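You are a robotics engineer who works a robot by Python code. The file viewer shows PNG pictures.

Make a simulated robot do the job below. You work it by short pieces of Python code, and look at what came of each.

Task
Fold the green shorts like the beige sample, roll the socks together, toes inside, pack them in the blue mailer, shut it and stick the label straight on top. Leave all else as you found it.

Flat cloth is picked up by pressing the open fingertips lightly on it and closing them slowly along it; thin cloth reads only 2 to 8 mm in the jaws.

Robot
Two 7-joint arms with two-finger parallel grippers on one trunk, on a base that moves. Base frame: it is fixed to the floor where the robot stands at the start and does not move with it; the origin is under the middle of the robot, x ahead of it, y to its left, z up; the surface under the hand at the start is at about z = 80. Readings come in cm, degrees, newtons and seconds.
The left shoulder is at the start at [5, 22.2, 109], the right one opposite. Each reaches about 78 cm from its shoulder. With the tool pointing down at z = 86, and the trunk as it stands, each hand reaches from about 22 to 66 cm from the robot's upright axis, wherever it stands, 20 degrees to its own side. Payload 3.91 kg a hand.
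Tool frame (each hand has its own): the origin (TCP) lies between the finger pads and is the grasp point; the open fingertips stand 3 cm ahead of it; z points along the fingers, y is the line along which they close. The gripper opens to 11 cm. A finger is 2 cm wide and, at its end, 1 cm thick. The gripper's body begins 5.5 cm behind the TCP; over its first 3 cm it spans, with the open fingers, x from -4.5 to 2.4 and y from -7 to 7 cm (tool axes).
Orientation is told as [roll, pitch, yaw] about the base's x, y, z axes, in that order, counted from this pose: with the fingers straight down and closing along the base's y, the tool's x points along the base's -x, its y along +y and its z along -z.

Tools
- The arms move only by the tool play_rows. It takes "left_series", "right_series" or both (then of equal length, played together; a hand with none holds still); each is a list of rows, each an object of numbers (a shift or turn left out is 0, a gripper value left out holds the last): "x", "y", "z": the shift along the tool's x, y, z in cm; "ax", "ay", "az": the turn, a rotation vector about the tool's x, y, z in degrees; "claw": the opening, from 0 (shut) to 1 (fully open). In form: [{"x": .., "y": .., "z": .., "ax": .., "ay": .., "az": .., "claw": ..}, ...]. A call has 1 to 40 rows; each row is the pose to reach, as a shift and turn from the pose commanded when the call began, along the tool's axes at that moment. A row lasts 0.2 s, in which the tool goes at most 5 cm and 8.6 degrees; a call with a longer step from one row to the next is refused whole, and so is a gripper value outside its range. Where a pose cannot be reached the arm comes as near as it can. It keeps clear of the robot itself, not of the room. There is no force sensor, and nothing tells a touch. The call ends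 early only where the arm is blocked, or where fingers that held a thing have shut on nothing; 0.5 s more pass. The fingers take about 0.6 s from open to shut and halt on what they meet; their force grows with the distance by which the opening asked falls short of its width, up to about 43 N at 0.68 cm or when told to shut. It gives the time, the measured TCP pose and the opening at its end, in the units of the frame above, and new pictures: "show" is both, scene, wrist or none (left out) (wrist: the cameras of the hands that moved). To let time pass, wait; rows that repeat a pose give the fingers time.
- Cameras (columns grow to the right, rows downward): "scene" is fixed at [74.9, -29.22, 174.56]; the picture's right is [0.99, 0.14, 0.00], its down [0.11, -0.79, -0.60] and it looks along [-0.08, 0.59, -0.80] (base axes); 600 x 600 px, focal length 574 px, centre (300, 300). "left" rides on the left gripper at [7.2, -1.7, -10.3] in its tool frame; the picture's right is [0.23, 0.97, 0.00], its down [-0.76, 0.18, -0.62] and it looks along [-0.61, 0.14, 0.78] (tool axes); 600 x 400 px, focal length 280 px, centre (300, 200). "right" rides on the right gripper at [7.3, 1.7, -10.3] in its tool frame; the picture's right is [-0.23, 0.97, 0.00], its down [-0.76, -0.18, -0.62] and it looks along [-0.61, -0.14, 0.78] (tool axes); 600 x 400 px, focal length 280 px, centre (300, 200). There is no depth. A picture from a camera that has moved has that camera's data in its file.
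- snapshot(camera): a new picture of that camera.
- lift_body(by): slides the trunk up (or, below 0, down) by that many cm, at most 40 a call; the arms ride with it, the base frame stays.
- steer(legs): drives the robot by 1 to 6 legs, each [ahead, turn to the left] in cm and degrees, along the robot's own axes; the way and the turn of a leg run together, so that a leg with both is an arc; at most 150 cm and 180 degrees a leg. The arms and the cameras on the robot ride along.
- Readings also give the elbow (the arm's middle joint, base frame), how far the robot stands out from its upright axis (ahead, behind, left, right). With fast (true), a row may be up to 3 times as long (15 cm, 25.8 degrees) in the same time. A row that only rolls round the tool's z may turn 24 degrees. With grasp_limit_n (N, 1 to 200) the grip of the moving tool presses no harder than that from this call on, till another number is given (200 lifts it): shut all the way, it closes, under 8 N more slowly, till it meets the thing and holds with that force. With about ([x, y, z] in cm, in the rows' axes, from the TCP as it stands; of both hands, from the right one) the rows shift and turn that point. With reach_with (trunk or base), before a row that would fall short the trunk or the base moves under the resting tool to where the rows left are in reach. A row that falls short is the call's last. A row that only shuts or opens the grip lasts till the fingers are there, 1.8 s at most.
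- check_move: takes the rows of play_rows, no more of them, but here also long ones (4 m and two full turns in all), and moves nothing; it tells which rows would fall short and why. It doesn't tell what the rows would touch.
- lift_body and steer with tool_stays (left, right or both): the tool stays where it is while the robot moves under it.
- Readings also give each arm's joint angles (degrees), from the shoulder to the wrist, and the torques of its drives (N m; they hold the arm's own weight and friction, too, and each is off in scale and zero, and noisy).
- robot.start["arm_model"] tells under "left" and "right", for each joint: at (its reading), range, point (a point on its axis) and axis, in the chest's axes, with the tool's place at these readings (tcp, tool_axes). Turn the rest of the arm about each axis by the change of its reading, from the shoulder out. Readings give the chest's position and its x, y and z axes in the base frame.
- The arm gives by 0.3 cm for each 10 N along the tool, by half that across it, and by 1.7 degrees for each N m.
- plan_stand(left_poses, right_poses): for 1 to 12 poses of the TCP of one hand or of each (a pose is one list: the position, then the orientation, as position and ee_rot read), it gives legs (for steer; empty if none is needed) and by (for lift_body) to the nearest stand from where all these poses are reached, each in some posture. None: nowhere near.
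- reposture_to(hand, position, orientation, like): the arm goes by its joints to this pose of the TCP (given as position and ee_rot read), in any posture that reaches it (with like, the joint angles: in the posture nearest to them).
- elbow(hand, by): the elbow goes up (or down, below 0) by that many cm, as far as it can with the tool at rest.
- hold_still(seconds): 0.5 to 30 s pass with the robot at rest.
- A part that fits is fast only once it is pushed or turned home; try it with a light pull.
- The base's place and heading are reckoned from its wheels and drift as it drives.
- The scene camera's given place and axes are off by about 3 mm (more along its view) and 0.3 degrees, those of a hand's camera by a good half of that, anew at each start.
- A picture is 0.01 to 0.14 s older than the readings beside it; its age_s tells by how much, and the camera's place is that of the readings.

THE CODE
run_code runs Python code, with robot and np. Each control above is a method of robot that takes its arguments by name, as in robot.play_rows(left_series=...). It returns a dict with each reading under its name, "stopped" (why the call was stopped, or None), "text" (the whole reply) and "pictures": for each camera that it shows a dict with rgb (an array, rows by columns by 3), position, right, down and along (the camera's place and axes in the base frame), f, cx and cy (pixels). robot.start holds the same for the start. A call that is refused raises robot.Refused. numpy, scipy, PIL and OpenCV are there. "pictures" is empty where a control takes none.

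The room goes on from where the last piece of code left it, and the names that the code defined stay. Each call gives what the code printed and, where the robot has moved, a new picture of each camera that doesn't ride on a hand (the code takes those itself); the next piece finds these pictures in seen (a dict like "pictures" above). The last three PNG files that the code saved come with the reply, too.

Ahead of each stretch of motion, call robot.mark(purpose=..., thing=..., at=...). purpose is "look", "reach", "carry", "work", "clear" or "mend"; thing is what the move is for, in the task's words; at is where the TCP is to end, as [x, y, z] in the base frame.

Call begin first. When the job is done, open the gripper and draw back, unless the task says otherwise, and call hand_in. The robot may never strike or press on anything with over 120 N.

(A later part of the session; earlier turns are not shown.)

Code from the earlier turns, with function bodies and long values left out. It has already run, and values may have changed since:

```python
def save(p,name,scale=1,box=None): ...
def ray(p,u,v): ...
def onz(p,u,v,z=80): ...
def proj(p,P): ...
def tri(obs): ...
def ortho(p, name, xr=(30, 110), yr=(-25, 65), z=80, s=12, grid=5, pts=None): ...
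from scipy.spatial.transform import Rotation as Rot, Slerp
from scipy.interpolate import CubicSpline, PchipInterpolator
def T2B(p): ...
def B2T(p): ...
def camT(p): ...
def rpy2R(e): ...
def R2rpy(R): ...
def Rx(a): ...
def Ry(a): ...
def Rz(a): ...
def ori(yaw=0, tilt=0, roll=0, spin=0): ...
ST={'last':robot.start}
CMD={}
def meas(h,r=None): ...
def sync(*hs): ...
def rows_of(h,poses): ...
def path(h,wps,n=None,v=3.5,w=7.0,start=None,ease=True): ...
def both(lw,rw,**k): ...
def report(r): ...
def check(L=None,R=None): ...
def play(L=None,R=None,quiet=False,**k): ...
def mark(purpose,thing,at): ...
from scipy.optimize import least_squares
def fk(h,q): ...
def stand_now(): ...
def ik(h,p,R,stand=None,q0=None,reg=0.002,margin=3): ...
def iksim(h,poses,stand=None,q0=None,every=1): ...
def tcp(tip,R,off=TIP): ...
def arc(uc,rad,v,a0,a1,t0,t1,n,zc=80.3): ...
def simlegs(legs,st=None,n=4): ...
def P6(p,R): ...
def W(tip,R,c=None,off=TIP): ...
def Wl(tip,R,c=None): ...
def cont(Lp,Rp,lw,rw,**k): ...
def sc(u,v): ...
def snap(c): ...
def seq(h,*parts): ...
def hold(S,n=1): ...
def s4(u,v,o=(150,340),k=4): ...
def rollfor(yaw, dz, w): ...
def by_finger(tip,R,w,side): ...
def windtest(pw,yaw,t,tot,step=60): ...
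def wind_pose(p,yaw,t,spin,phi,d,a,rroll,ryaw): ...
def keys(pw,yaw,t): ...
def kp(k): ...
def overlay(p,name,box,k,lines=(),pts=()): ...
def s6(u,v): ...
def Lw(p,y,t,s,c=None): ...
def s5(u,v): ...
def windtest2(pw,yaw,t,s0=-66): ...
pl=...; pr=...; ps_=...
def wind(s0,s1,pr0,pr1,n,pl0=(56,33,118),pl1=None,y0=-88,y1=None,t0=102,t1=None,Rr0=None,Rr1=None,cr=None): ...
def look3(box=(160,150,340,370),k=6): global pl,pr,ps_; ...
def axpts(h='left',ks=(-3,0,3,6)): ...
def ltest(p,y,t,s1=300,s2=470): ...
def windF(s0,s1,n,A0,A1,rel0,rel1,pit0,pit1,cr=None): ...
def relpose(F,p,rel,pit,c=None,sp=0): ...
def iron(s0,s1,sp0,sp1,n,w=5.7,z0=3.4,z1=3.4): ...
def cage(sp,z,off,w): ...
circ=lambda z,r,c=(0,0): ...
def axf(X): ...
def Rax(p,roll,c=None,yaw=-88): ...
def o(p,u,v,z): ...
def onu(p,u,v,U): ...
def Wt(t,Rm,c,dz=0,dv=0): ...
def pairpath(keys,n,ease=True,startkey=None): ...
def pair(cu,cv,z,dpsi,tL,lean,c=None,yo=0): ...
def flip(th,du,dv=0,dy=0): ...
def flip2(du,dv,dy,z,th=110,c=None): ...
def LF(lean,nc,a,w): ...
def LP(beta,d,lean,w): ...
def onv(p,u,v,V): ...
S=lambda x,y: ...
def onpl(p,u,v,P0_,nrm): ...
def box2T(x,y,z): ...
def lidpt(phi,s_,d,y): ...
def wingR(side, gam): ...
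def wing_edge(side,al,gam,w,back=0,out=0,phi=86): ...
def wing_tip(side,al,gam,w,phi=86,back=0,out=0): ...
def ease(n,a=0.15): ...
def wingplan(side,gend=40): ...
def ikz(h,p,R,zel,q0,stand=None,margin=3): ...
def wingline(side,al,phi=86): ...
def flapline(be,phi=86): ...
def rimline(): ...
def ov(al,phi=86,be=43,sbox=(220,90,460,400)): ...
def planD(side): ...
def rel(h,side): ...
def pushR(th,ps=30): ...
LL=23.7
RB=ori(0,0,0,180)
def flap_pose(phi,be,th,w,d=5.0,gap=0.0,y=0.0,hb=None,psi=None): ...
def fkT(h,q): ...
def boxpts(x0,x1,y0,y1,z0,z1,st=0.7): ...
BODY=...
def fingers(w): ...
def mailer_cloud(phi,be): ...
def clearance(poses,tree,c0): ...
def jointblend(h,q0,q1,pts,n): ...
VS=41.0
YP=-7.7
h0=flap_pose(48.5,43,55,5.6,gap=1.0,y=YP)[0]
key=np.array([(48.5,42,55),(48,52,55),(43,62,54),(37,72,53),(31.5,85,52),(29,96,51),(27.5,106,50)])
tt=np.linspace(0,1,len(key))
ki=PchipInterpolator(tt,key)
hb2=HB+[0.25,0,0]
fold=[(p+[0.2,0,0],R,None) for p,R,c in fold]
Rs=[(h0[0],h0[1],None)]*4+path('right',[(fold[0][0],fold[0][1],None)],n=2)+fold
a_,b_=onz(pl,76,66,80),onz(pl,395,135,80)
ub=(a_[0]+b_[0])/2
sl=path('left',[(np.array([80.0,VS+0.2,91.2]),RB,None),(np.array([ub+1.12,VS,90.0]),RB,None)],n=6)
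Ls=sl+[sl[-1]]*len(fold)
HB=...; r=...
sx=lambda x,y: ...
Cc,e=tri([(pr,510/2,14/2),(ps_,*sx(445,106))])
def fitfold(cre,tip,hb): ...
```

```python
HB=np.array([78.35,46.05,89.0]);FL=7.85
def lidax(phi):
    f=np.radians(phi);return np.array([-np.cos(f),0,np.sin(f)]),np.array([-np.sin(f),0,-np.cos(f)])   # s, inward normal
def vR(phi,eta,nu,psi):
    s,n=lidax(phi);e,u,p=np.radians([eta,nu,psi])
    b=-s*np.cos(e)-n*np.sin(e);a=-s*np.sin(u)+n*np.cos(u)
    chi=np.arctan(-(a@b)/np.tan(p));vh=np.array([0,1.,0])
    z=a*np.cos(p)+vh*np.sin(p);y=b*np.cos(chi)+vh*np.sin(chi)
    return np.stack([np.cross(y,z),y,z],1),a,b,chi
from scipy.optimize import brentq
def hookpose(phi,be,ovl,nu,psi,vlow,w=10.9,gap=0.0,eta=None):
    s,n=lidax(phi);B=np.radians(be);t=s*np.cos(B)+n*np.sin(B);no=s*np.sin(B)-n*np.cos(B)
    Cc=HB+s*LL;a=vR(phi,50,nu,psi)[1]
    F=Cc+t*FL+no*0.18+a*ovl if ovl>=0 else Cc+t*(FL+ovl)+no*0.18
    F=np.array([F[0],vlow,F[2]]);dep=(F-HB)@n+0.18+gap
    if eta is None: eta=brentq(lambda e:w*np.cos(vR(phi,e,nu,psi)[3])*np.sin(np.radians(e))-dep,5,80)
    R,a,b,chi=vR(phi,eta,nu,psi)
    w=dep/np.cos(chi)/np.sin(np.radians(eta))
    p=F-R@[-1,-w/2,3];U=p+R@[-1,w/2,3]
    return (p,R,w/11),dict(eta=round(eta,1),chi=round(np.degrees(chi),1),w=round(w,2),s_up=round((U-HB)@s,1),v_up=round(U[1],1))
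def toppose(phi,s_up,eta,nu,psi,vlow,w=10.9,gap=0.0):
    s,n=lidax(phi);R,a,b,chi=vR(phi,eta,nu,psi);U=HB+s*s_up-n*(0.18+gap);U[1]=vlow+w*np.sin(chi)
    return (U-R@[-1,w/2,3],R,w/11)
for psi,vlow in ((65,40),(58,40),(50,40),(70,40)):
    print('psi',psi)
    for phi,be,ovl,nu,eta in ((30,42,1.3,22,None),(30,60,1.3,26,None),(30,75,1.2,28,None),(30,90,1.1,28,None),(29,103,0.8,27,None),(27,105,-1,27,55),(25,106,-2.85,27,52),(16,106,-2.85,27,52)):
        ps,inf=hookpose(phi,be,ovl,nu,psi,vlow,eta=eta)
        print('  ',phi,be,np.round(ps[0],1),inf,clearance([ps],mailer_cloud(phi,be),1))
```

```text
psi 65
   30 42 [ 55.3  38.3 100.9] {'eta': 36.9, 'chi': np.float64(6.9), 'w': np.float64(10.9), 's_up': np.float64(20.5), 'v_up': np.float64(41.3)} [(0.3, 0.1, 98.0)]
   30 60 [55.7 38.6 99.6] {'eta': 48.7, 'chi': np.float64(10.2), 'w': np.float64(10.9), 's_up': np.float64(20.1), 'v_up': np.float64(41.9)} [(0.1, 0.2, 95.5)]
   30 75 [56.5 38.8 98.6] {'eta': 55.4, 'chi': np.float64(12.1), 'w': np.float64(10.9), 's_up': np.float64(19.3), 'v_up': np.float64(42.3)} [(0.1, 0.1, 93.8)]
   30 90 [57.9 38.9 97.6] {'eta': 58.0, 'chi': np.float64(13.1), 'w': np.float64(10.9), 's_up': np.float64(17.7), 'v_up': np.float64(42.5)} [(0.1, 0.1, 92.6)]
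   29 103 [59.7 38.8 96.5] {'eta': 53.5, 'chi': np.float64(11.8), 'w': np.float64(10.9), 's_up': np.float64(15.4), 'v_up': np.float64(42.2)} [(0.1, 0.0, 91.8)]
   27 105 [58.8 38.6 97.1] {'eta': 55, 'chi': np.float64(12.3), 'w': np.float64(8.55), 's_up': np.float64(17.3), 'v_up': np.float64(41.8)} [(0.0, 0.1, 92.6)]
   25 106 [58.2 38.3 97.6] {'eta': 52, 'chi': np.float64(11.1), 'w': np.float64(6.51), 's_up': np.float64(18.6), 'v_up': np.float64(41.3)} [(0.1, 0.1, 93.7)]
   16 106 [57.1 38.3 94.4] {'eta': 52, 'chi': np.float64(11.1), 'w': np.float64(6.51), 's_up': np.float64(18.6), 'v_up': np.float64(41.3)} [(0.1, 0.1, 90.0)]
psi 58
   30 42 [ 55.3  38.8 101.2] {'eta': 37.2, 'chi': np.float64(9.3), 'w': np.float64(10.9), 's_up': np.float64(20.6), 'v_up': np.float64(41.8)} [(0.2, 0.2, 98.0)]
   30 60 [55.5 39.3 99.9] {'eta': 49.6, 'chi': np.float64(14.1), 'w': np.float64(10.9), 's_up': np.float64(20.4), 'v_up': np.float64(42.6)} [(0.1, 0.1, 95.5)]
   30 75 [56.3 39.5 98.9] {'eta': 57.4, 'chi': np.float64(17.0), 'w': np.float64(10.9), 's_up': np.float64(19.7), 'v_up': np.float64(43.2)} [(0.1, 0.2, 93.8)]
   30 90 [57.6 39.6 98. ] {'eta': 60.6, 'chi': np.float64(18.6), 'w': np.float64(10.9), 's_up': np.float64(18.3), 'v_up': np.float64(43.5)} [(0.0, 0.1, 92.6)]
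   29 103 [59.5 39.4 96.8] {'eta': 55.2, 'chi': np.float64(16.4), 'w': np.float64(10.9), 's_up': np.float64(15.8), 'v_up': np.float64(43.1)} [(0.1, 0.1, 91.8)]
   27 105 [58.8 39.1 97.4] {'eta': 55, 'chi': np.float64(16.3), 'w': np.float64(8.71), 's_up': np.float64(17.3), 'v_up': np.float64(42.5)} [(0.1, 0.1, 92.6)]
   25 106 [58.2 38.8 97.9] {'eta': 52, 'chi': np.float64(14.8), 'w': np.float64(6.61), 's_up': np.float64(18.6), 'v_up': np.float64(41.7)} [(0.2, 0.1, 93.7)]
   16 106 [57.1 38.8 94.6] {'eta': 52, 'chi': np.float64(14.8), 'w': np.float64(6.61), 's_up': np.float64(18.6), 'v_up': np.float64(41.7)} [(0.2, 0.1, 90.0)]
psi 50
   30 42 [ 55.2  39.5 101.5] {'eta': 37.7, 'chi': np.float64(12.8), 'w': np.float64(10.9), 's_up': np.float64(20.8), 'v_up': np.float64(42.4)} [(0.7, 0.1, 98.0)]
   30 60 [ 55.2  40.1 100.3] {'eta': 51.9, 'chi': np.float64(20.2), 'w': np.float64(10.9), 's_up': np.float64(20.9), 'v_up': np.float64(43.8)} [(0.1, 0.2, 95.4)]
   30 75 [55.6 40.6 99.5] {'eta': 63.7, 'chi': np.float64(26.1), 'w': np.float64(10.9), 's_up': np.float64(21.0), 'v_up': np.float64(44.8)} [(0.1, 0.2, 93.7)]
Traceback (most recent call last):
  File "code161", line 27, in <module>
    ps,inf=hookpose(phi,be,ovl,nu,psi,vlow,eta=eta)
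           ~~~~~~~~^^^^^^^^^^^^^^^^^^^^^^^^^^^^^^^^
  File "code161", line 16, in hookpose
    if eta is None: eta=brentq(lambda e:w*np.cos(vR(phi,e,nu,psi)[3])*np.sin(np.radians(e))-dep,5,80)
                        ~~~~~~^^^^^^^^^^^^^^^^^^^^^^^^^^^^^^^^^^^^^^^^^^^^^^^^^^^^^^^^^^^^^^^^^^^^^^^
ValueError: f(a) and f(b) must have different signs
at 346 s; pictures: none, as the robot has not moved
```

```python
PS,VL=65,38.2
for phi,be,ovl,nu,eta in ((30,42,1.3,22,None),(30,60,1.3,26,None),(30,75,1.2,28,None),(30,90,1.1,28,None),(29,103,0.8,27,None),(27,105,-1,27,55),(25,106,-2.85,27,52),(16,106,-2.85,27,52)):
    ps,inf=hookpose(phi,be,ovl,nu,PS,VL,eta=eta)
    print('  ',phi,be,np.round(ps[0],1),clearance([ps],mailer_cloud(phi,be),1))
# way to the hook: lift, open, upper finger onto the lid, lower finger out over the flap's edge
pA=toppose(30,21.6,22,22,PS,VL,gap=0.0)
p0,R0_=CMD['right']
mid=((p0+pA[0])/2+[0,-0.3,0.8],Slerp([0,1],Rot.from_matrix([R0_,pA[1]]))(0.45).as_matrix(),9.0/11)
up=path('right',[mid,pA],n=12)
def lidlimit(ps,be=42):
    p,R,c=ps;F=np.vstack([fingers(c*11),BODY])@R.T+p;F=F[(F[:,1]>32.5)]
    for phi in np.arange(10,50,0.5):
        s,n=lidax(phi);S=(F-HB)@s;D=(F-HB)@n;B=np.radians(be)
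        lim=np.where(S<LL,-0.18,(S-LL)*np.tan(B)-0.25)
        m=(S<LL+FL*np.cos(B))&(D>lim)
        if m.any(): return phi,round(S[m].mean(),1),round(F[m][:,1].mean(),1)
for ps in up: print(np.round(ps[0],1),round(ps[2]*11,1),lidlimit(ps))
hk=hookpose(30,41,1.3,22,PS,VL)[0]
check(None,up+[hk]+[hookpose(phi,be,ovl,nu,PS,VL,eta=eta)[0] for phi,be,ovl,nu,eta in ((30,60,1.3,26,None),(30,75,1.2,28,None),(30,90,1.1,28,None),(29,103,0.8,27,None),(27,105,-1,27,55),(25,106,-2.85,27,52),(16,106,-2.85,27,52))])
```

```text
30 42 [ 55.3  36.5 100.9] [(1.8, 0.1, 98.0)]
   30 60 [55.7 36.8 99.6] [(1.0, 0.1, 95.5)]
   30 75 [56.5 37.  98.6] [(0.6, 0.1, 93.8)]
   30 90 [57.9 37.1 97.6] [(0.2, 0.2, 92.6)]
   29 103 [59.7 37.  96.5] [(0.2, 0.2, 91.8)]
   27 105 [58.8 36.8 97.1] [(0.6, 0.1, 92.6)]
   25 106 [58.2 36.5 97.6] [(1.3, 0.1, 93.7)]
   16 106 [57.1 36.5 94.4] [(1.3, 0.1, 90.0)]
[57.2 35.8 98.6] 5.8 (np.float64(13.5), np.float64(23.6), np.float64(38.2))
[57.  35.7 99.1] 6.3 (np.float64(15.5), np.float64(24.3), np.float64(38.1))
[56.7 35.6 99.9] 7.0 (np.float64(19.0), np.float64(25.1), np.float64(38.0))
[ 56.4  35.6 100.6] 7.8 (np.float64(22.0), np.float64(26.2), np.float64(38.0))
[ 56.1  35.5 101.2] 8.6 (np.float64(24.5), np.float64(27.2), np.float64(37.9))
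[ 55.8  35.5 101.6] 9.2 (np.float64(27.0), np.float64(28.3), np.float64(37.8))
[ 55.5  35.6 102. ] 9.5 (np.float64(29.0), np.float64(29.0), np.float64(37.9))
[ 55.3  35.6 102.3] 9.9 (np.float64(30.5), np.float64(29.4), np.float64(37.9))
[ 55.   35.7 102.6] 10.3 (np.float64(32.5), np.float64(21.6), np.float64(37.8))
[ 54.8  35.8 102.8] 10.6 (np.float64(31.5), np.float64(21.6), np.float64(38.1))
[ 54.7  35.9 102.9] 10.8 (np.float64(30.5), np.float64(21.6), np.float64(38.2))
[ 54.6  35.9 102.9] 10.9 (np.float64(30.5), np.float64(21.6), np.float64(38.2))
every row is in reach
at 346 s; pictures: scene
```

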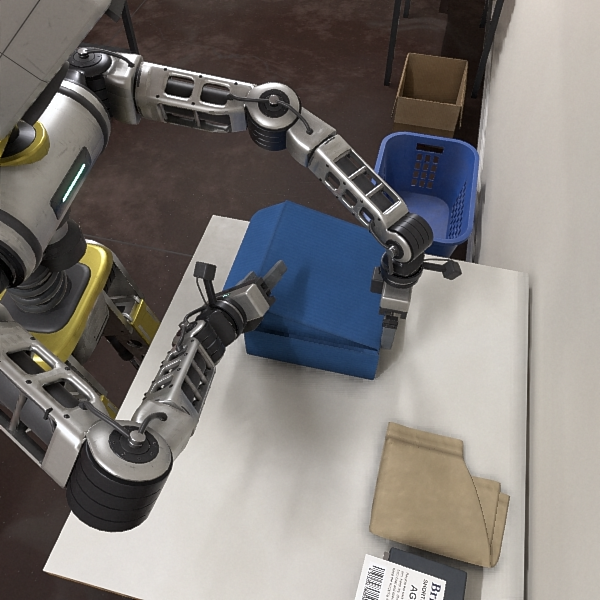

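```python
for psi,vl in ((65,38.2),(65,37.5),(72,38.2),(58,37.2)):
  for phi,be,ovl,nu,eta in ((30,75,1.2,28,None),(30,90,1.0,28,None),(29,103,0.7,27,None),(27,105,-1,27,55)):
    ps,inf=hookpose(phi,be,ovl,nu,psi,vl,eta=eta);t_=mailer_cloud(phi,be)
    B=BODY@ps[1].T+ps[0];d,i=t_.query(B);k=d.argmin()
    print(psi,vl,be,round(d[k],1),'tool',np.round(BODY[k],1),'at',np.round(B[k],1),'near',np.round(t_.data[i[k]],1),'cross v',round(vl-max(ovl,0)*np.tan(np.radians(psi)),1))
save(pr,'r.png',5,(420,110,600,260))
```

```text
65 38.2 75 0.6 tool [-0.8  1.4 -5.5] at [ 58.2  32.  100.9] near [ 58.3  32.6 100.8] cross v 35.6
65 38.2 90 0.1 tool [ 0.8  0.7 -5.5] at [ 58.3  32.5 100.9] near [ 58.3  32.6 100.8] cross v 36.1
65 38.2 103 0.2 tool [ 2.4 -0.7 -5.5] at [ 58.2  32.7 100.5] near [ 58.1  32.6 100.4] cross v 36.7
65 38.2 105 0.6 tool [ 1.6 -0.7 -5.5] at [ 57.4  32.2 100.4] near [57.4 32.6 99.9] cross v 38.2
65 37.5 75 1.1 tool [ 0.   1.4 -5.5] at [ 57.8  31.6 101.5] near [ 58.   32.6 101. ] cross v 34.9
65 37.5 90 0.7 tool [ 1.6  0.7 -5.5] at [ 57.9  32.1 101.5] near [ 58.   32.6 101. ] cross v 35.4
65 37.5 103 0.6 tool [ 2.4 -0.7 -5.5] at [ 58.2  32.  100.5] near [ 58.1  32.6 100.4] cross v 36.0
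65 37.5 105 1.1 tool [ 1.6 -0.7 -5.5] at [ 57.4  31.5 100.4] near [57.4 32.6 99.9] cross v 37.5
72 38.2 75 1.0 tool [ 0.8  2.1 -5.5] at [ 58.2  31.7 101.5] near [ 58.   32.6 101. ] cross v 34.5
72 38.2 90 0.7 tool [ 2.4  0.7 -5.5] at [ 57.7  32.  101.3] near [ 58.   32.6 101. ] cross v 35.1
72 38.2 103 0.8 tool [ 2.4  0.  -5.5] at [ 58.9  31.8 100. ] near [ 58.8  32.6 100. ] cross v 36.0
72 38.2 105 1.1 tool [ 2.4 -0.7 -5.5] at [ 57.1  31.6 100.2] near [57.4 32.6 99.9] cross v 38.2
58 37.2 75 1.0 tool [-1.6  1.4 -5.5] at [ 58.4  31.7 101.3] near [ 58.   32.6 101. ] cross v 35.3
58 37.2 90 0.5 tool [ 0.   0.  -5.5] at [ 57.8  32.1 100.9] near [ 58.   32.6 101. ] cross v 35.6
58 37.2 103 0.3 tool [ 1.6 -0.7 -5.5] at [ 58.3  32.5 100.7] near [ 58.1  32.6 100.4] cross v 36.1
58 37.2 105 1.0 tool [ 0.8 -1.4 -5.5] at [ 57.2  31.6 100.2] near [57.4 32.6 99.9] cross v 37.2
at 346 s; pictures: r.png
```

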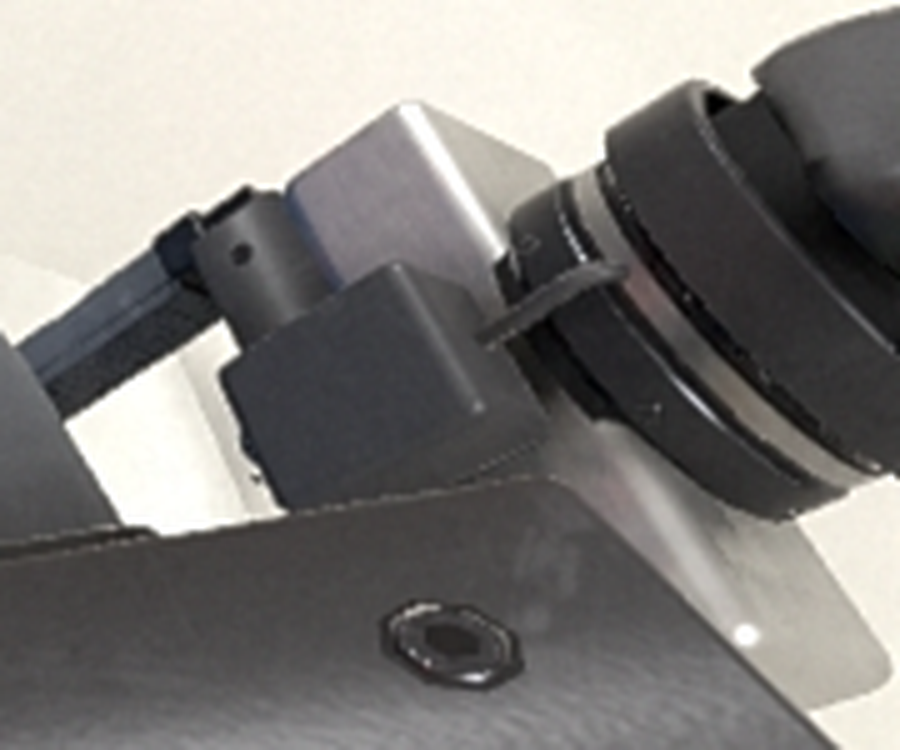

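```python
PS,VL=67,37.6
pA=toppose(30,21.6,22,22,PS,VL,gap=0.0)
mid=((p0+pA[0])/2+[0,-0.1,0.8],Slerp([0,1],Rot.from_matrix([R0_,pA[1]]))(0.45).as_matrix(),9.0/11)
up=path('right',[mid,pA],n=11)
r=check(None,up)
if 'every row' in r['text']:
    mark('mend','front flap of the mailer',pA[0])
    r=play(None,up)
    look3();ov(89,30,42,(160,170,440,420))
```

```text
every row is in reach
left T [79.38 40.98 90.  ] err [-0.01 -0.02 -0.  ] rot err 0.2 z [ 0. -0. -1.] w 10.98 q [85.6, 4.8, -114.0, 42.0, -74.4, 70.6, 31.0] elb [ 55.  53. 118.]
right T [ 54.48  35.14 102.76] err [-0.15 -0.09 -0.03] rot err 0.8 z [-0.06  0.92 -0.39] w 10.81 q [93.4, 38.0, -117.6, 123.6, -28.6, 1.9, -66.3] elb [ 55.  -9. 122.]
base T [22.1 28.1] hd 4.2 chest z 121.13 out [68.0, 29.0, 30.0, 46.0] stopped None t 348.7
at 349 s; pictures: scene, r.png, l.png, s.png
```

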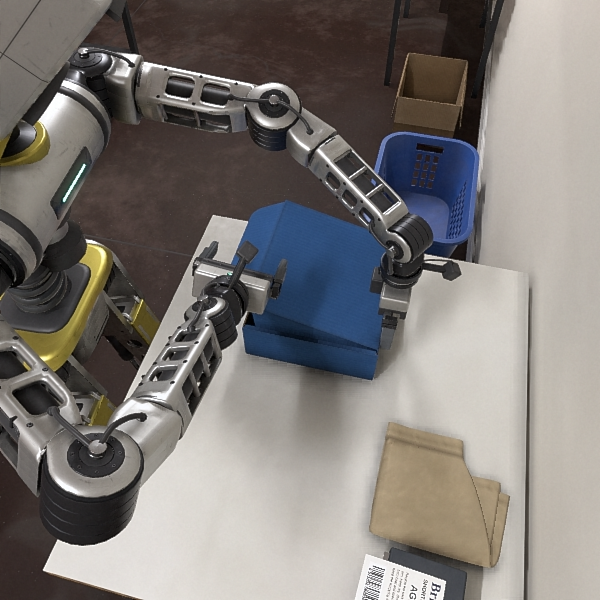

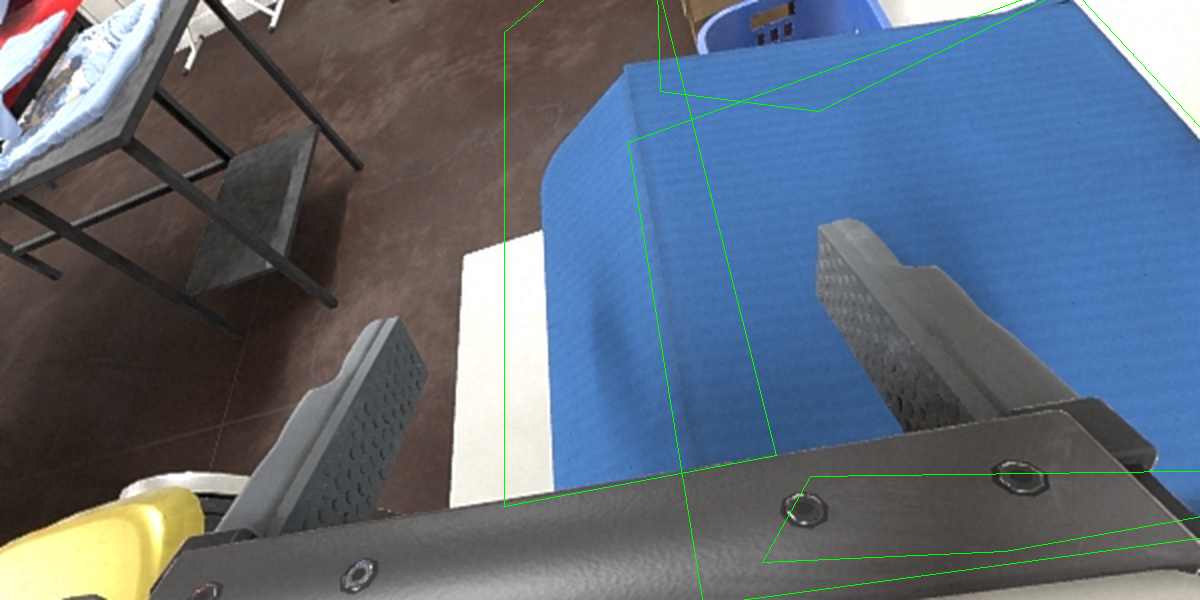

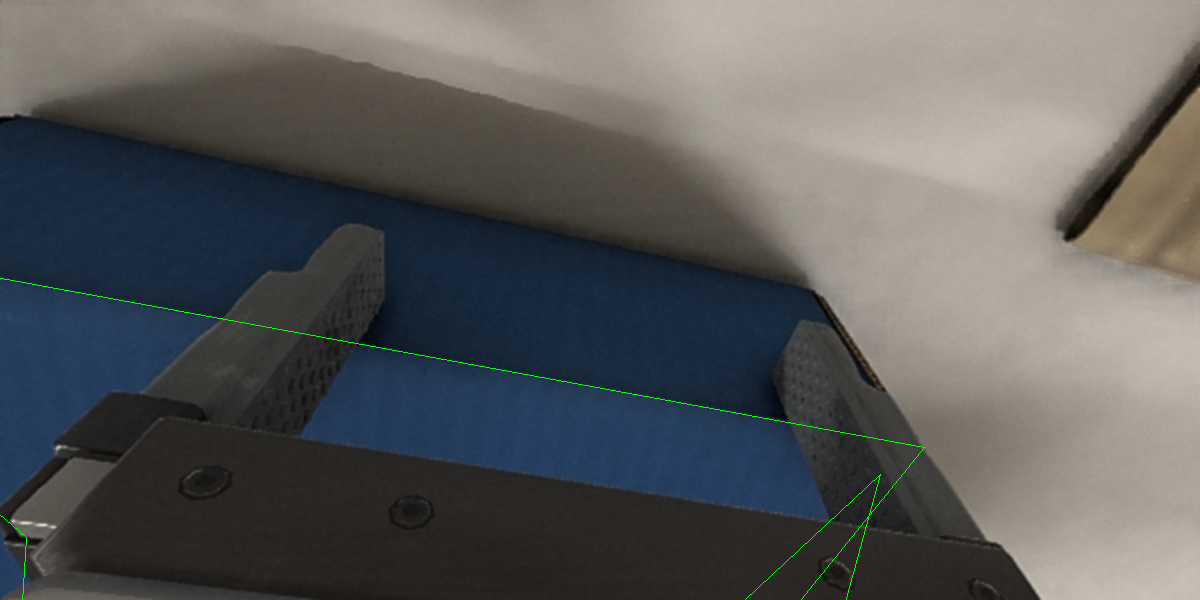

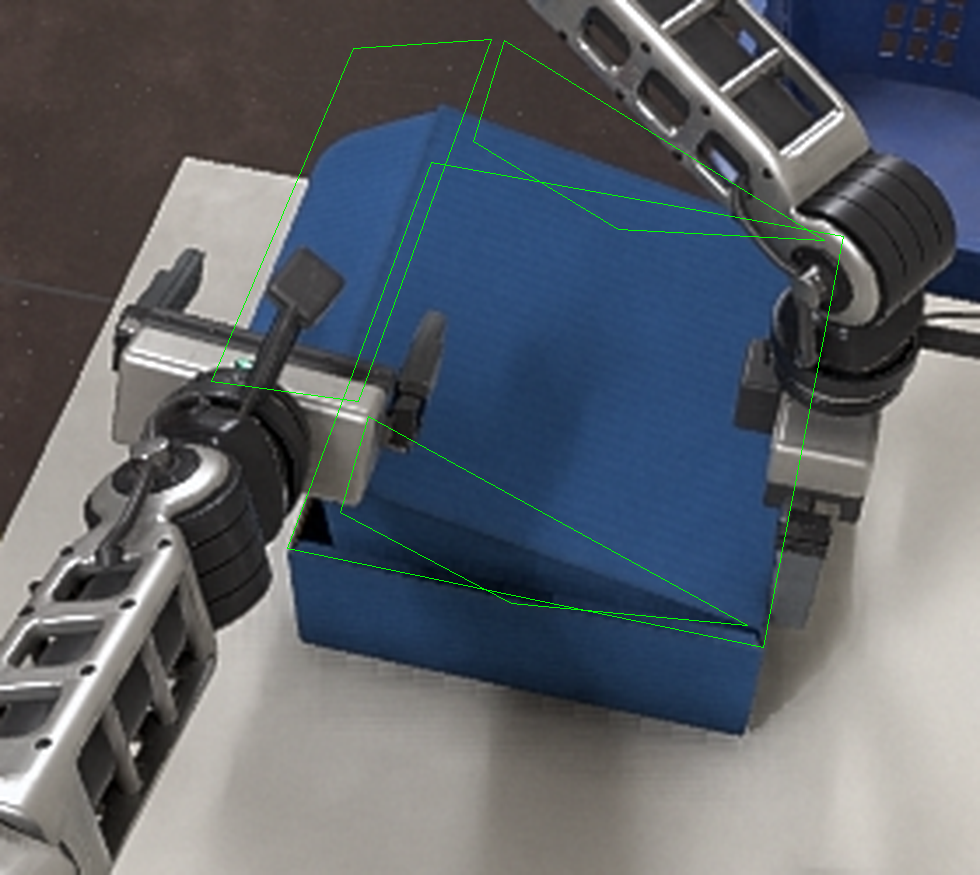

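```python
print('back bottom',onz(pl,18/2,116/2,80),onz(pl,812/2,290/2,80))
print('crease L',tri([(pr,624/2,67/2),(ps_,*sx(441,107))]))
ft=fitfold([(pr,635/2,120/2),(pr,685/2,440/2),(ps_,*sx(432,125)),(ps_,*sx(372,300))],[(pr,543/2,230/2),(pr,553/2,480/2),(ps_,*sx(303,205)),(ps_,*sx(255,330))],HB);print(ft)
def hook2(phi,be,ovl,nu,eta,w=10.9,gap=0.0,psi=None,vlow=None):
    psi=psi or PS;vlow=vlow or VL
    s,n=lidax(phi);B=np.radians(be);t=s*np.cos(B)+n*np.sin(B);no=s*np.sin(B)-n*np.cos(B)
    R,a,b,chi=vR(phi,eta,nu,psi);nn=-s*np.cos(np.radians(nu))-n*np.sin(np.radians(nu))
    F=HB+s*LL+t*FL+a*ovl-nn*gap;F[1]=vlow
    return (F-R@[-1,-w/2,3],R,w/11)
ph0,be0=ft[0][:2]
t0=mailer_cloud(ph0,be0)
dn=path('right',[hook2(ph0,be0,-2.6,45,45,gap=2.6),hook2(ph0,be0,1.0,50,50,gap=1.3),hook2(ph0,be0,1.5,50,50,gap=0.0)],n=11)
for ps,c in zip(dn,clearance(dn,t0,1)): print(np.round(ps[0],1),np.round(ps[0]+ps[1]@[-1,-5.45,3],1),c)
lift=[hook2(ph0+(29-ph0)*k,be0,1.5,50,50) for k in ease(8)]
print([clearance([ps],mailer_cloud(ph0+(29-ph0)*k,be0),1)[0] for ps,k in zip(lift,ease(8))])
check(None,dn+lift)
```

```text
back bottom [78.32496097 60.44509591 80.        ] [78.35110355 32.04951374 80.        ]
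crease L (array([54.94067774, 59.28413448, 94.78000357]), [0.18, 0.18])
(array([13.54826321, 40.53828311,  8.01949228]), array([ 0.14,  0.35,  0.71,  0.41, -0.07,  0.  ,  0.14, -0.07,  0.01]))
[ 54.   35.2 102.7] [ 48.4  37.6 101.3] (7.0, 6.1, 99.9)
[ 52.5  35.2 102.5] [ 46.9  37.6 100.7] (6.9, 5.9, 100.1)
[ 50.8  35.2 102. ] [45.4 37.6 99.6] (6.8, 5.5, 99.6)
[ 49.6  35.2 101.2] [44.5 37.6 98.3] (6.7, 5.2, 98.2)
[ 48.9  35.2 100.2] [44.1 37.6 96.9] (6.6, 4.8, 96.7)
[48.5 35.2 99.1] [44.  37.6 95.4] (6.2, 4.4, 95.0)
[48.3 35.2 97.9] [44.3 37.6 93.7] (5.9, 3.8, 93.3)
[48.3 35.2 96.7] [44.7 37.6 92.1] (5.5, 3.2, 91.6)
[49.9 35.2 94.8] [46.6 37.6 89.9] (4.4, 1.5, 89.3)
[51.7 35.2 94.4] [48.6 37.6 89.5] (3.8, 0.8, 88.9)
[52.3 35.2 94.7] [49.2 37.6 89.8] (3.8, 0.1, 89.2)
[(3.8, 0.1, 89.7), (3.8, 0.1, 90.9), (3.8, 0.1, 92.0), (3.8, 0.1, 93.2), (3.8, 0.1, 94.4), (3.8, 0.1, 95.5), (3.8, 0.1, 96.7), (3.8, 0.1, 97.2)]
every row is in reach
at 349 s; pictures: scene
```

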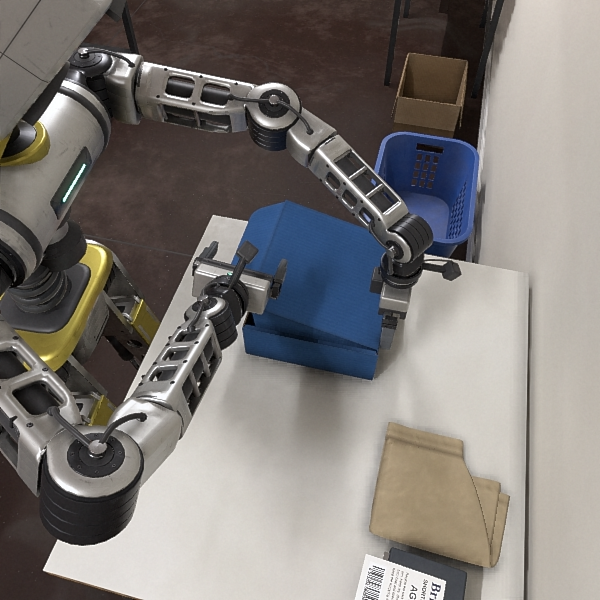

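```python
FL=8.0
dn=path('right',[hook2(ph0,be0,-3.9,44,42,gap=-0.6),hook2(ph0,be0,-0.4,50,50,gap=1.5),hook2(ph0,be0,1.5,50,50,gap=0.3)],n=10)
print(clearance(dn,t0,1))
lift=[hook2(ph0+(29.5-ph0)*k,be0,1.5,50,50,gap=0.3*(1-min(1,3*k))) for k in ease(9)]
r=check(None,dn+lift)
if 'every row' in r['text']:
    mark('mend','front flap of the mailer',lift[-1][0])
    r=play(None,dn+lift)
    look3();ov(89,29.5,41,(160,140,440,420))
```

```text
[(7.1, 6.2, 100.0), (7.1, 6.4, 100.4), (7.1, 6.5, 99.8), (6.9, 6.5, 98.6), (6.6, 6.2, 97.2), (6.2, 5.0, 95.7), (5.9, 3.7, 94.0), (4.7, 1.7, 90.5), (4.1, 1.3, 89.1), (3.8, 0.6, 88.9)]
every row is in reach
left T [79.38 40.97 90.02] err [-0.01 -0.03  0.02] rot err 0.1 z [ 0. -0. -1.] w 10.98 q [86.2, 4.4, -116.1, 41.8, -72.3, 69.7, 30.7] elb [ 55.  53. 118.]
right T [ 54.59  35.13 101.62] err [-0.18 -0.1   0.02] rot err 0.5 z [ 0.13  0.92 -0.37] w 10.84 q [93.9, 35.7, -123.5, 128.9, -27.7, -17.8, -95.2] elb [ 55.  -8. 122.]
base T [22.2 28.1] hd 4.2 chest z 121.23 out [68.0, 29.0, 30.0, 45.0] stopped None t 352.8
at 353 s; pictures: scene, r.png, l.png, s.png
```

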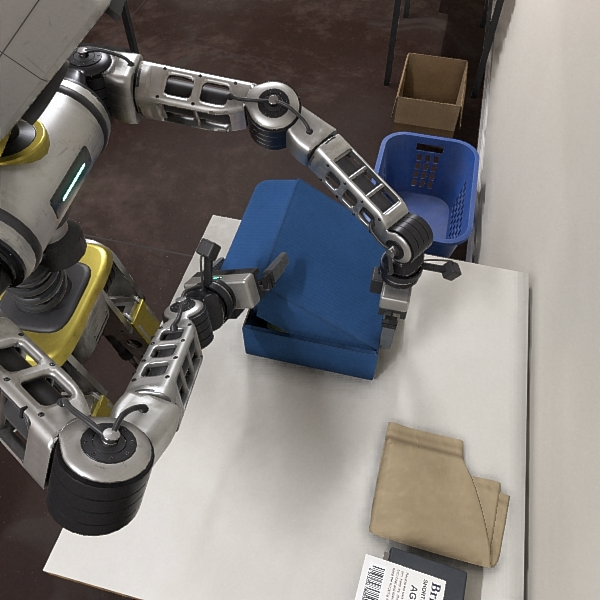

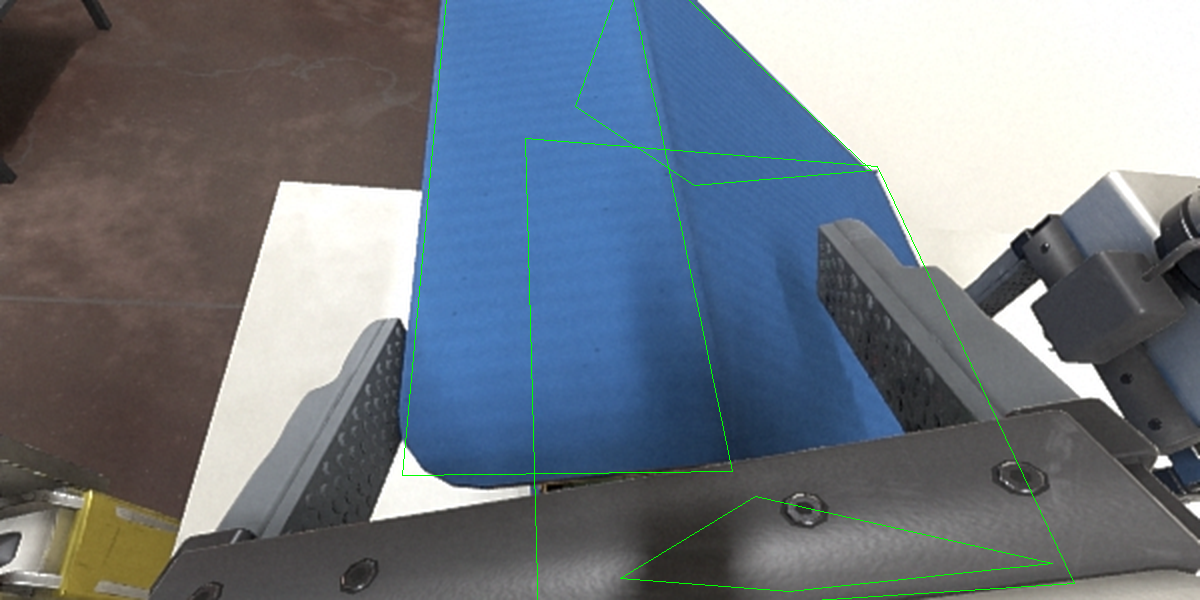

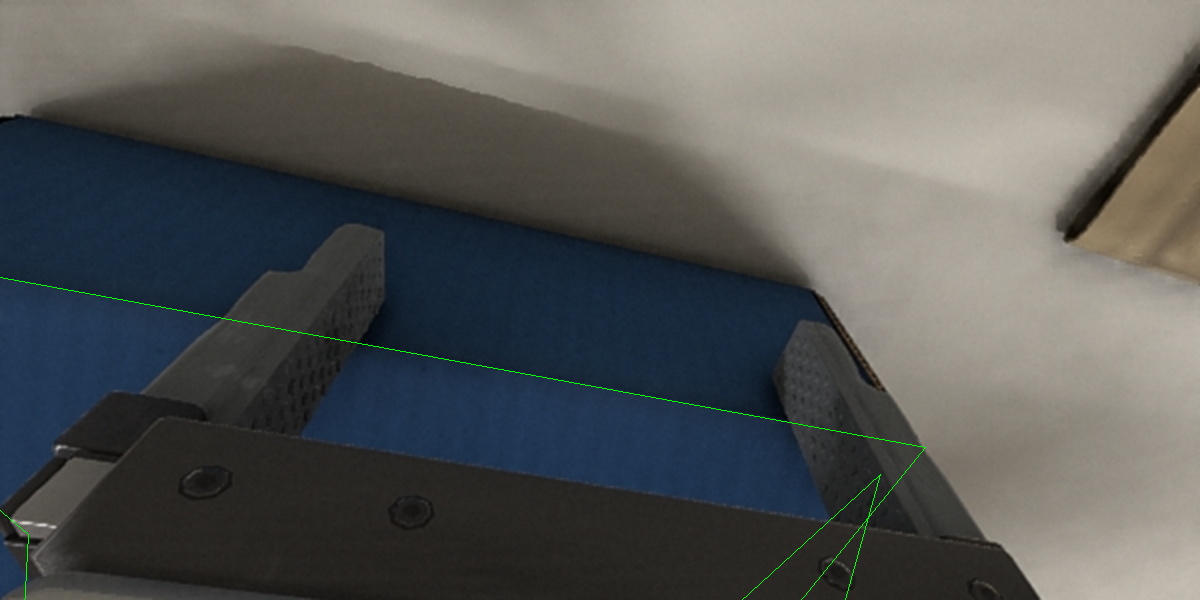

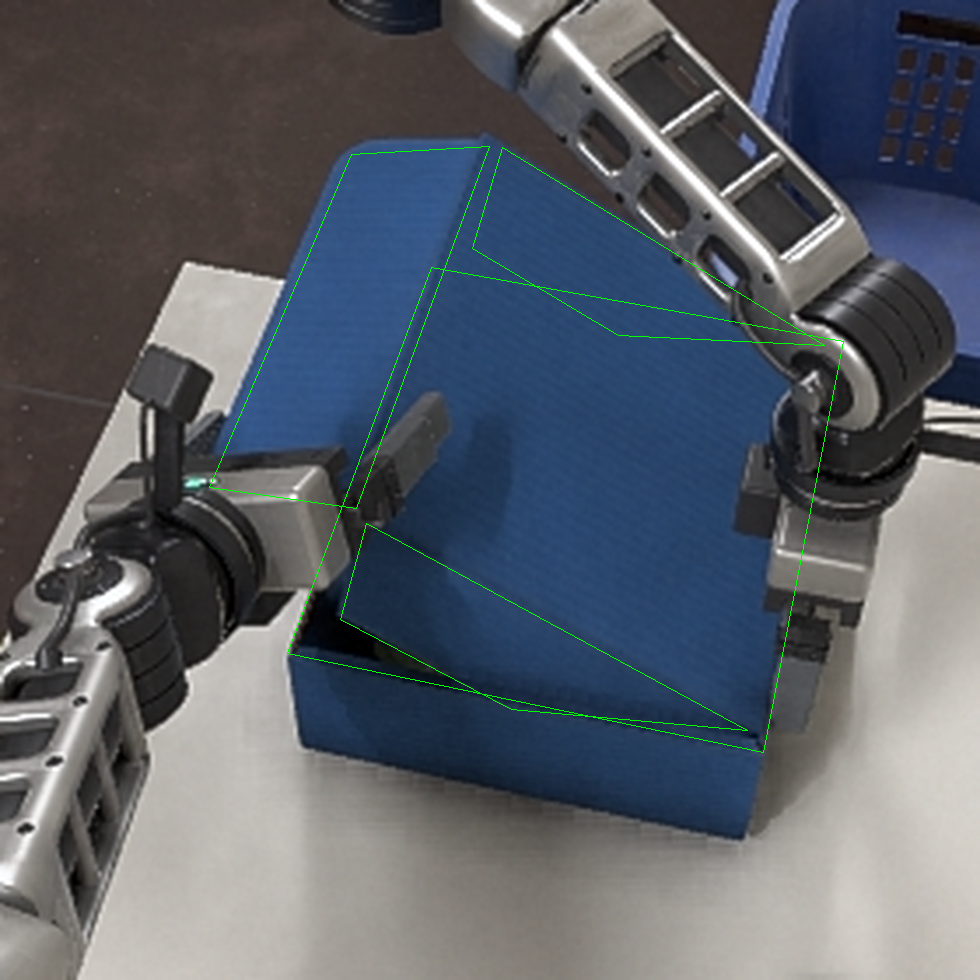

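```python
key=np.array([(29.5,41,1.5,50,2.3),(29.5,50,1.45,44,0.7),(29.5,61,1.35,38,0.25),(29.5,75,1.2,33,0.15),(29.3,90,1.05,28,0.1),(29,104,0.9,25,0.05)])
ki=PchipInterpolator(key[:,1],key)
fold=[];info=[]
for k in ease(16):
    phi,be,ovl,nu,gp=ki(41+63*k);ps,inf=hookpose(phi,be,ovl,nu,PS,VL,gap=gp)
    fold.append((ps[0]+np.array([0.35*min(1,2*k),0,0]),ps[1],None));info.append((round(be),inf['eta'],round(nu),clearance([ps],mailer_cloud(phi,be),1)[0]))
print(info);print(np.round(CMD['right'][0],2),np.round(fold[0][0],2))
r=check(None,fold)
if 'every row' in r['text']:
    mark('work','front flap of the mailer',fold[-1][0])
    r=play(None,fold)
    look3();ov(89,29,104,(160,140,440,420))
```

```text
[(42, 50.8, 49, (3.7, 0.2, 97.3)), (45, 48.3, 47, (3.5, 0.2, 97.0)), (49, 46.6, 44, (3.1, 0.2, 96.4)), (54, 47.8, 42, (2.7, 0.3, 95.8)), (59, 49.6, 39, (2.3, 0.3, 95.2)), (63, 51.9, 37, (2.0, 0.3, 94.7)), (68, 54.1, 35, (1.7, 0.3, 94.2)), (72, 56.1, 34, (1.5, 0.2, 93.7)), (77, 57.8, 32, (1.2, 0.2, 93.2)), (82, 59.2, 31, (1.1, 0.2, 92.8)), (86, 59.9, 29, (0.8, 0.2, 92.4)), (91, 59.9, 28, (0.7, 0.1, 92.1)), (96, 59.2, 27, (0.6, 0.1, 91.8)), (100, 57.8, 26, (0.5, 0.1, 91.6)), (103, 56.7, 25, (0.5, 0.2, 91.5)), (104, 56.3, 25, (0.5, 0.1, 91.5))]
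[ 54.77  35.23 101.6 ] [ 54.73  35.29 101.65]
every row is in reach
left T [79.38 40.98 90.  ] err [-0.01 -0.02 -0.  ] rot err 0.2 z [ 0. -0. -1.] w 10.98 q [86.2, 4.4, -116.1, 41.8, -72.3, 69.8, 30.6] elb [ 55.  53. 118.]
right T [59.82 36.23 96.3 ] err [-0.16 -0.11 -0.02] rot err 0.9 z [-0.03  0.92 -0.39] w 10.81 q [75.1, 35.2, -106.3, 106.5, -40.5, 10.9, -103.1] elb [ 54.  -7. 114.]
base T [22.1 28.1] hd 4.2 chest z 121.23 out [68.0, 29.0, 30.0, 44.0] stopped None t 356.4
at 356 s; pictures: scene, r.png, l.png, s.png
```

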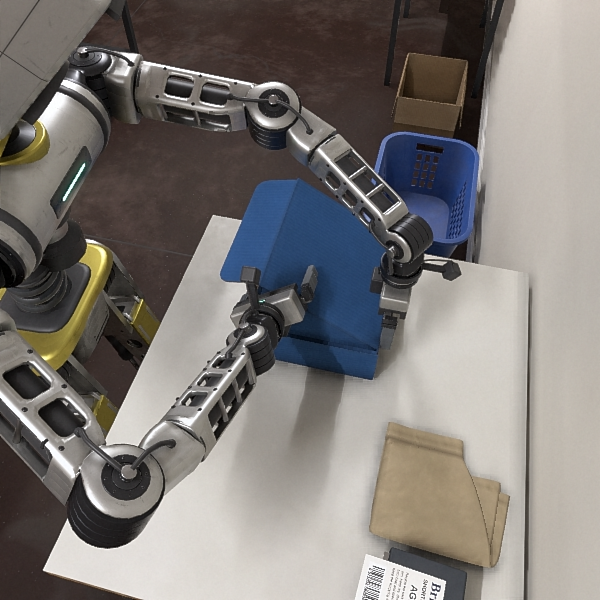

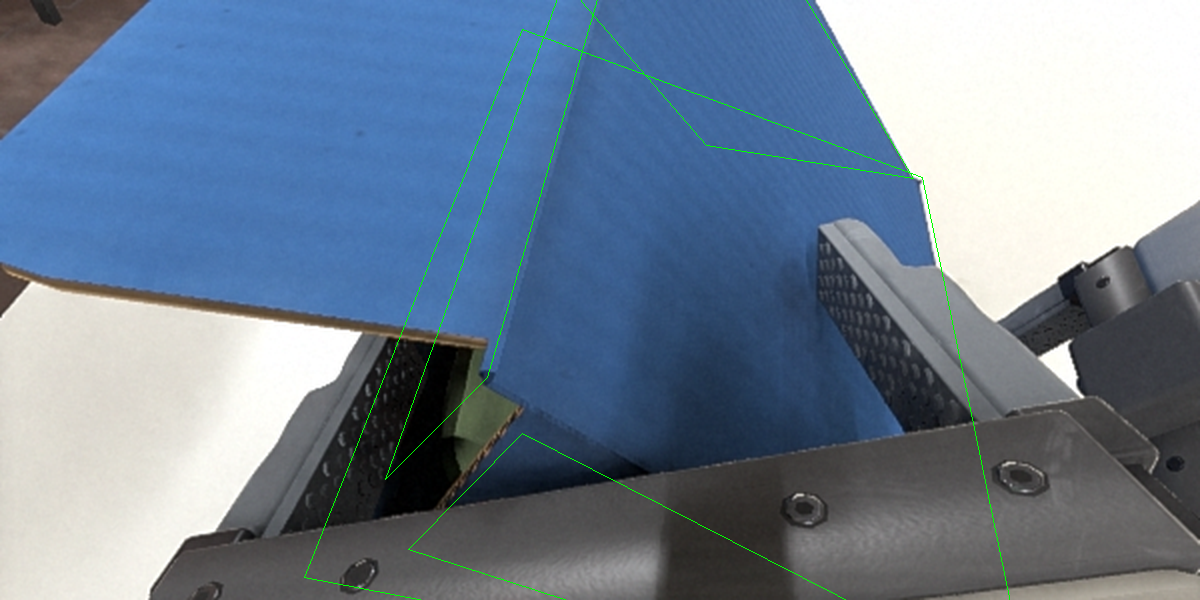

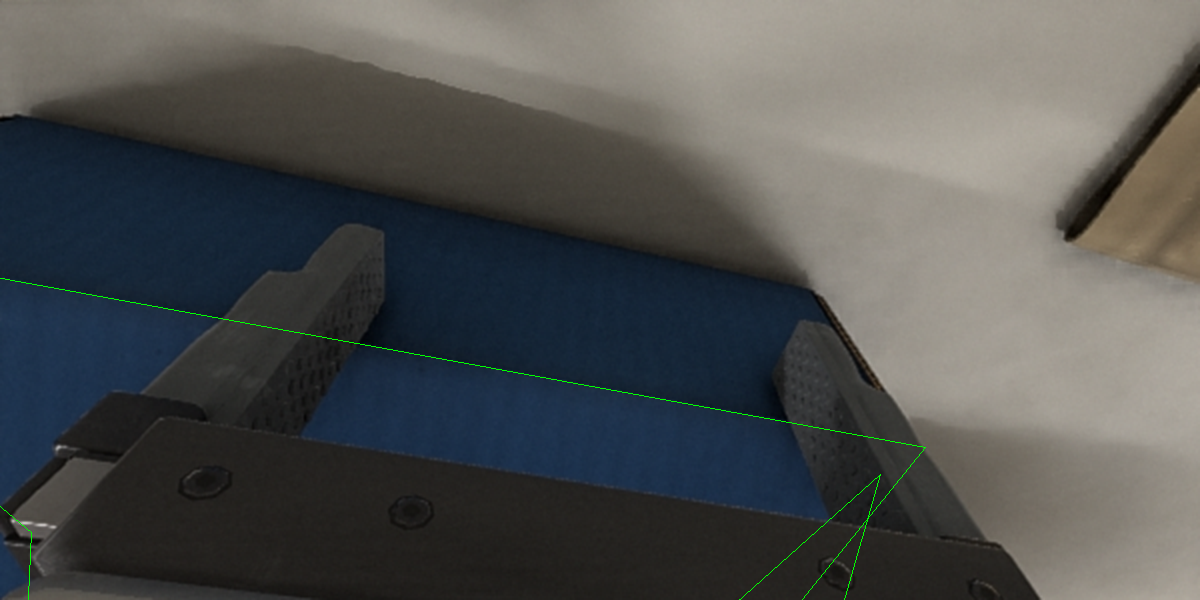

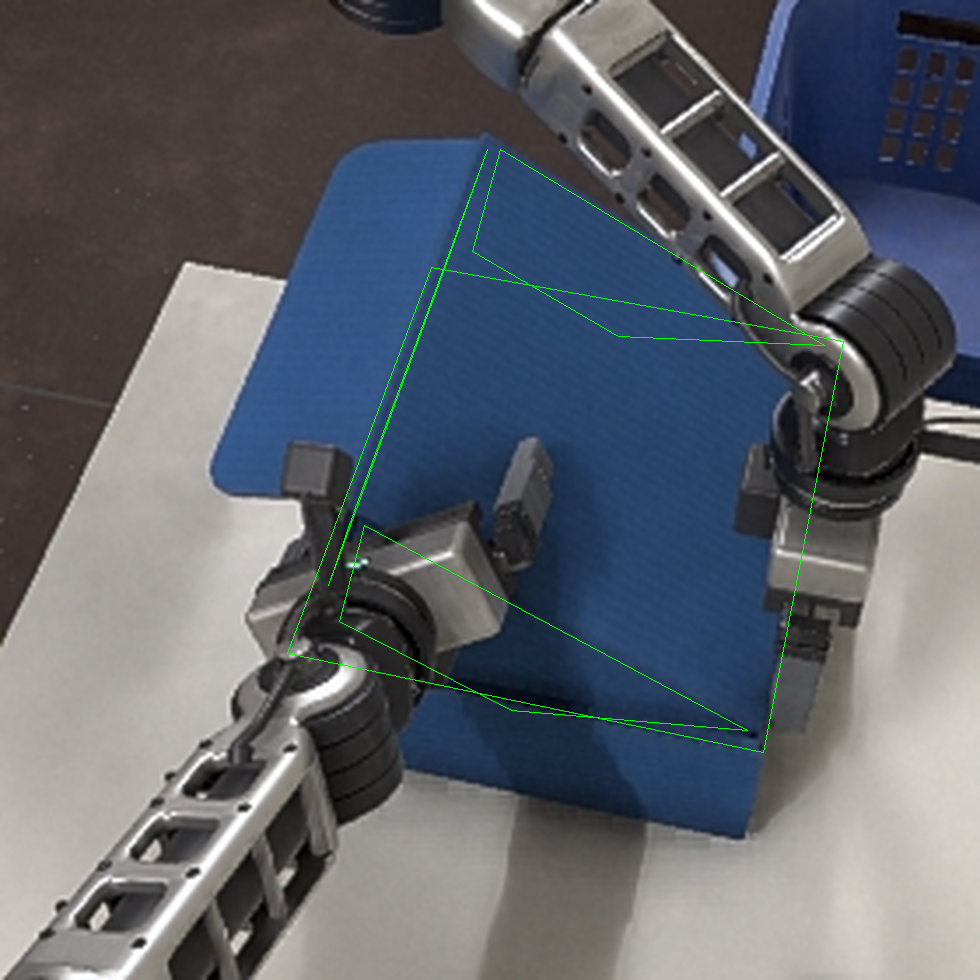

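```python
ft=fitfold([(pr,590/2,40/2),(pr,500/2,330/2),(ps_,160+478/3.5,140+160/3.5),(ps_,160+385/3.5,140+400/3.5)],[(pr,90/2,75/2),(pr,20/2,138/2),(ps_,160+320/3.5,140+205/3.5),(ps_,160+225/3.5,140+432/3.5)],HB);print(ft)
PS,VL=61,37.2
key=np.array([(29.5,41,0.7,0,0.25),(29.5,55,0.75,8,0.2),(29.5,70,0.8,16,0.15),(29.3,85,0.8,22,0.1),(29,104,0.7,25,0.05)])
ki=PchipInterpolator(key[:,1],key)
for be in (41,48,55,62,70,78,85,95,104):
    phi,be,ovl,nu,gp=ki(be);ps,inf=hookpose(phi,be,ovl,nu,PS,VL,gap=gp)
    print(round(be),np.round(ps[0],1),inf['eta'],inf['chi'],inf['s_up'],clearance([ps],mailer_cloud(phi,be),1)[0])
```

```text
(array([28.21121601, 38.46262425,  8.11354864]), array([-0.23, -0.12,  0.21,  0.41, -0.04,  0.  ,  0.09, -0.03,  0.06]))
41 [ 55.1  36.7 101.5] 37.2 18.5 21.6 (1.5, 0.3, 98.5)
48 [ 55.1  36.7 101. ] 42.4 19.0 21.5 (1.4, 0.3, 97.4)
55 [ 55.2  36.7 100.5] 47.4 19.4 21.4 (1.2, 0.3, 96.4)
62 [55.3 36.8 99.9] 52.1 19.7 21.1 (1.1, 0.2, 95.4)
70 [55.7 36.8 99.4] 56.5 19.8 20.7 (0.9, 0.2, 94.4)
78 [56.3 36.7 98.7] 59.4 19.5 20.0 (0.7, 0.2, 93.5)
85 [56.9 36.7 98.1] 60.6 19.1 19.2 (0.6, 0.2, 92.8)
95 [58.2 36.6 97.4] 59.4 17.8 17.6 (0.5, 0.1, 92.1)
104 [59.6 36.5 96.7] 55.8 15.8 15.7 (0.3, 0.1, 91.7)
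at 356 s; pictures: none, as the robot has not moved
```

```python
save(pr,'r.png',6,(190,130,330,270))
sy=lambda x,y:(160+x/3.5,140+y/3.5)
def lineuz(obs):
    A=[];b=[]
    for p,u,v in obs:
        o_,d_=ray(p,u,v);n=np.cross(d_,[0,1,0]);n/=np.linalg.norm(n);A.append(n[[0,2]]);b.append(n@o_)
    x=np.linalg.lstsq(np.array(A),np.array(b),rcond=None)[0];return np.round(x,2),np.round(np.array(A)@x-b,2)
print('tip',lineuz([(pr,90/2,75/2),(pr,20/2,138/2),(ps_,*sy(320,205)),(ps_,*sy(225,432))]))
for v in (32.4,32.7): print('corner R',onv(pr,481/2,374/2,v))
for v in (59.3,59.6): print('corner L',onv(ps_,*sy(484,134),v))
print('tri L', tri([(ps_,*sy(484,134)),(ps_,*sy(484,134.1))]) if 0 else '')
print('front R rim',onz(ps_,*sy(291,655),89.2))
```

```text
tip (array([49.42, 98.68]), array([-0.02,  0.02,  0.06, -0.06]))
corner R [ 57.6054794   32.4        101.87980117]
corner R [ 57.57359112  32.7        101.34306264]
corner L [ 57.32928032  59.3        101.19647445]
corner L [ 57.25360882  59.6        100.92586268]
tri L 
front R rim [53.99673764 31.69551526 89.2       ]
at 356 s; pictures: r.png
```

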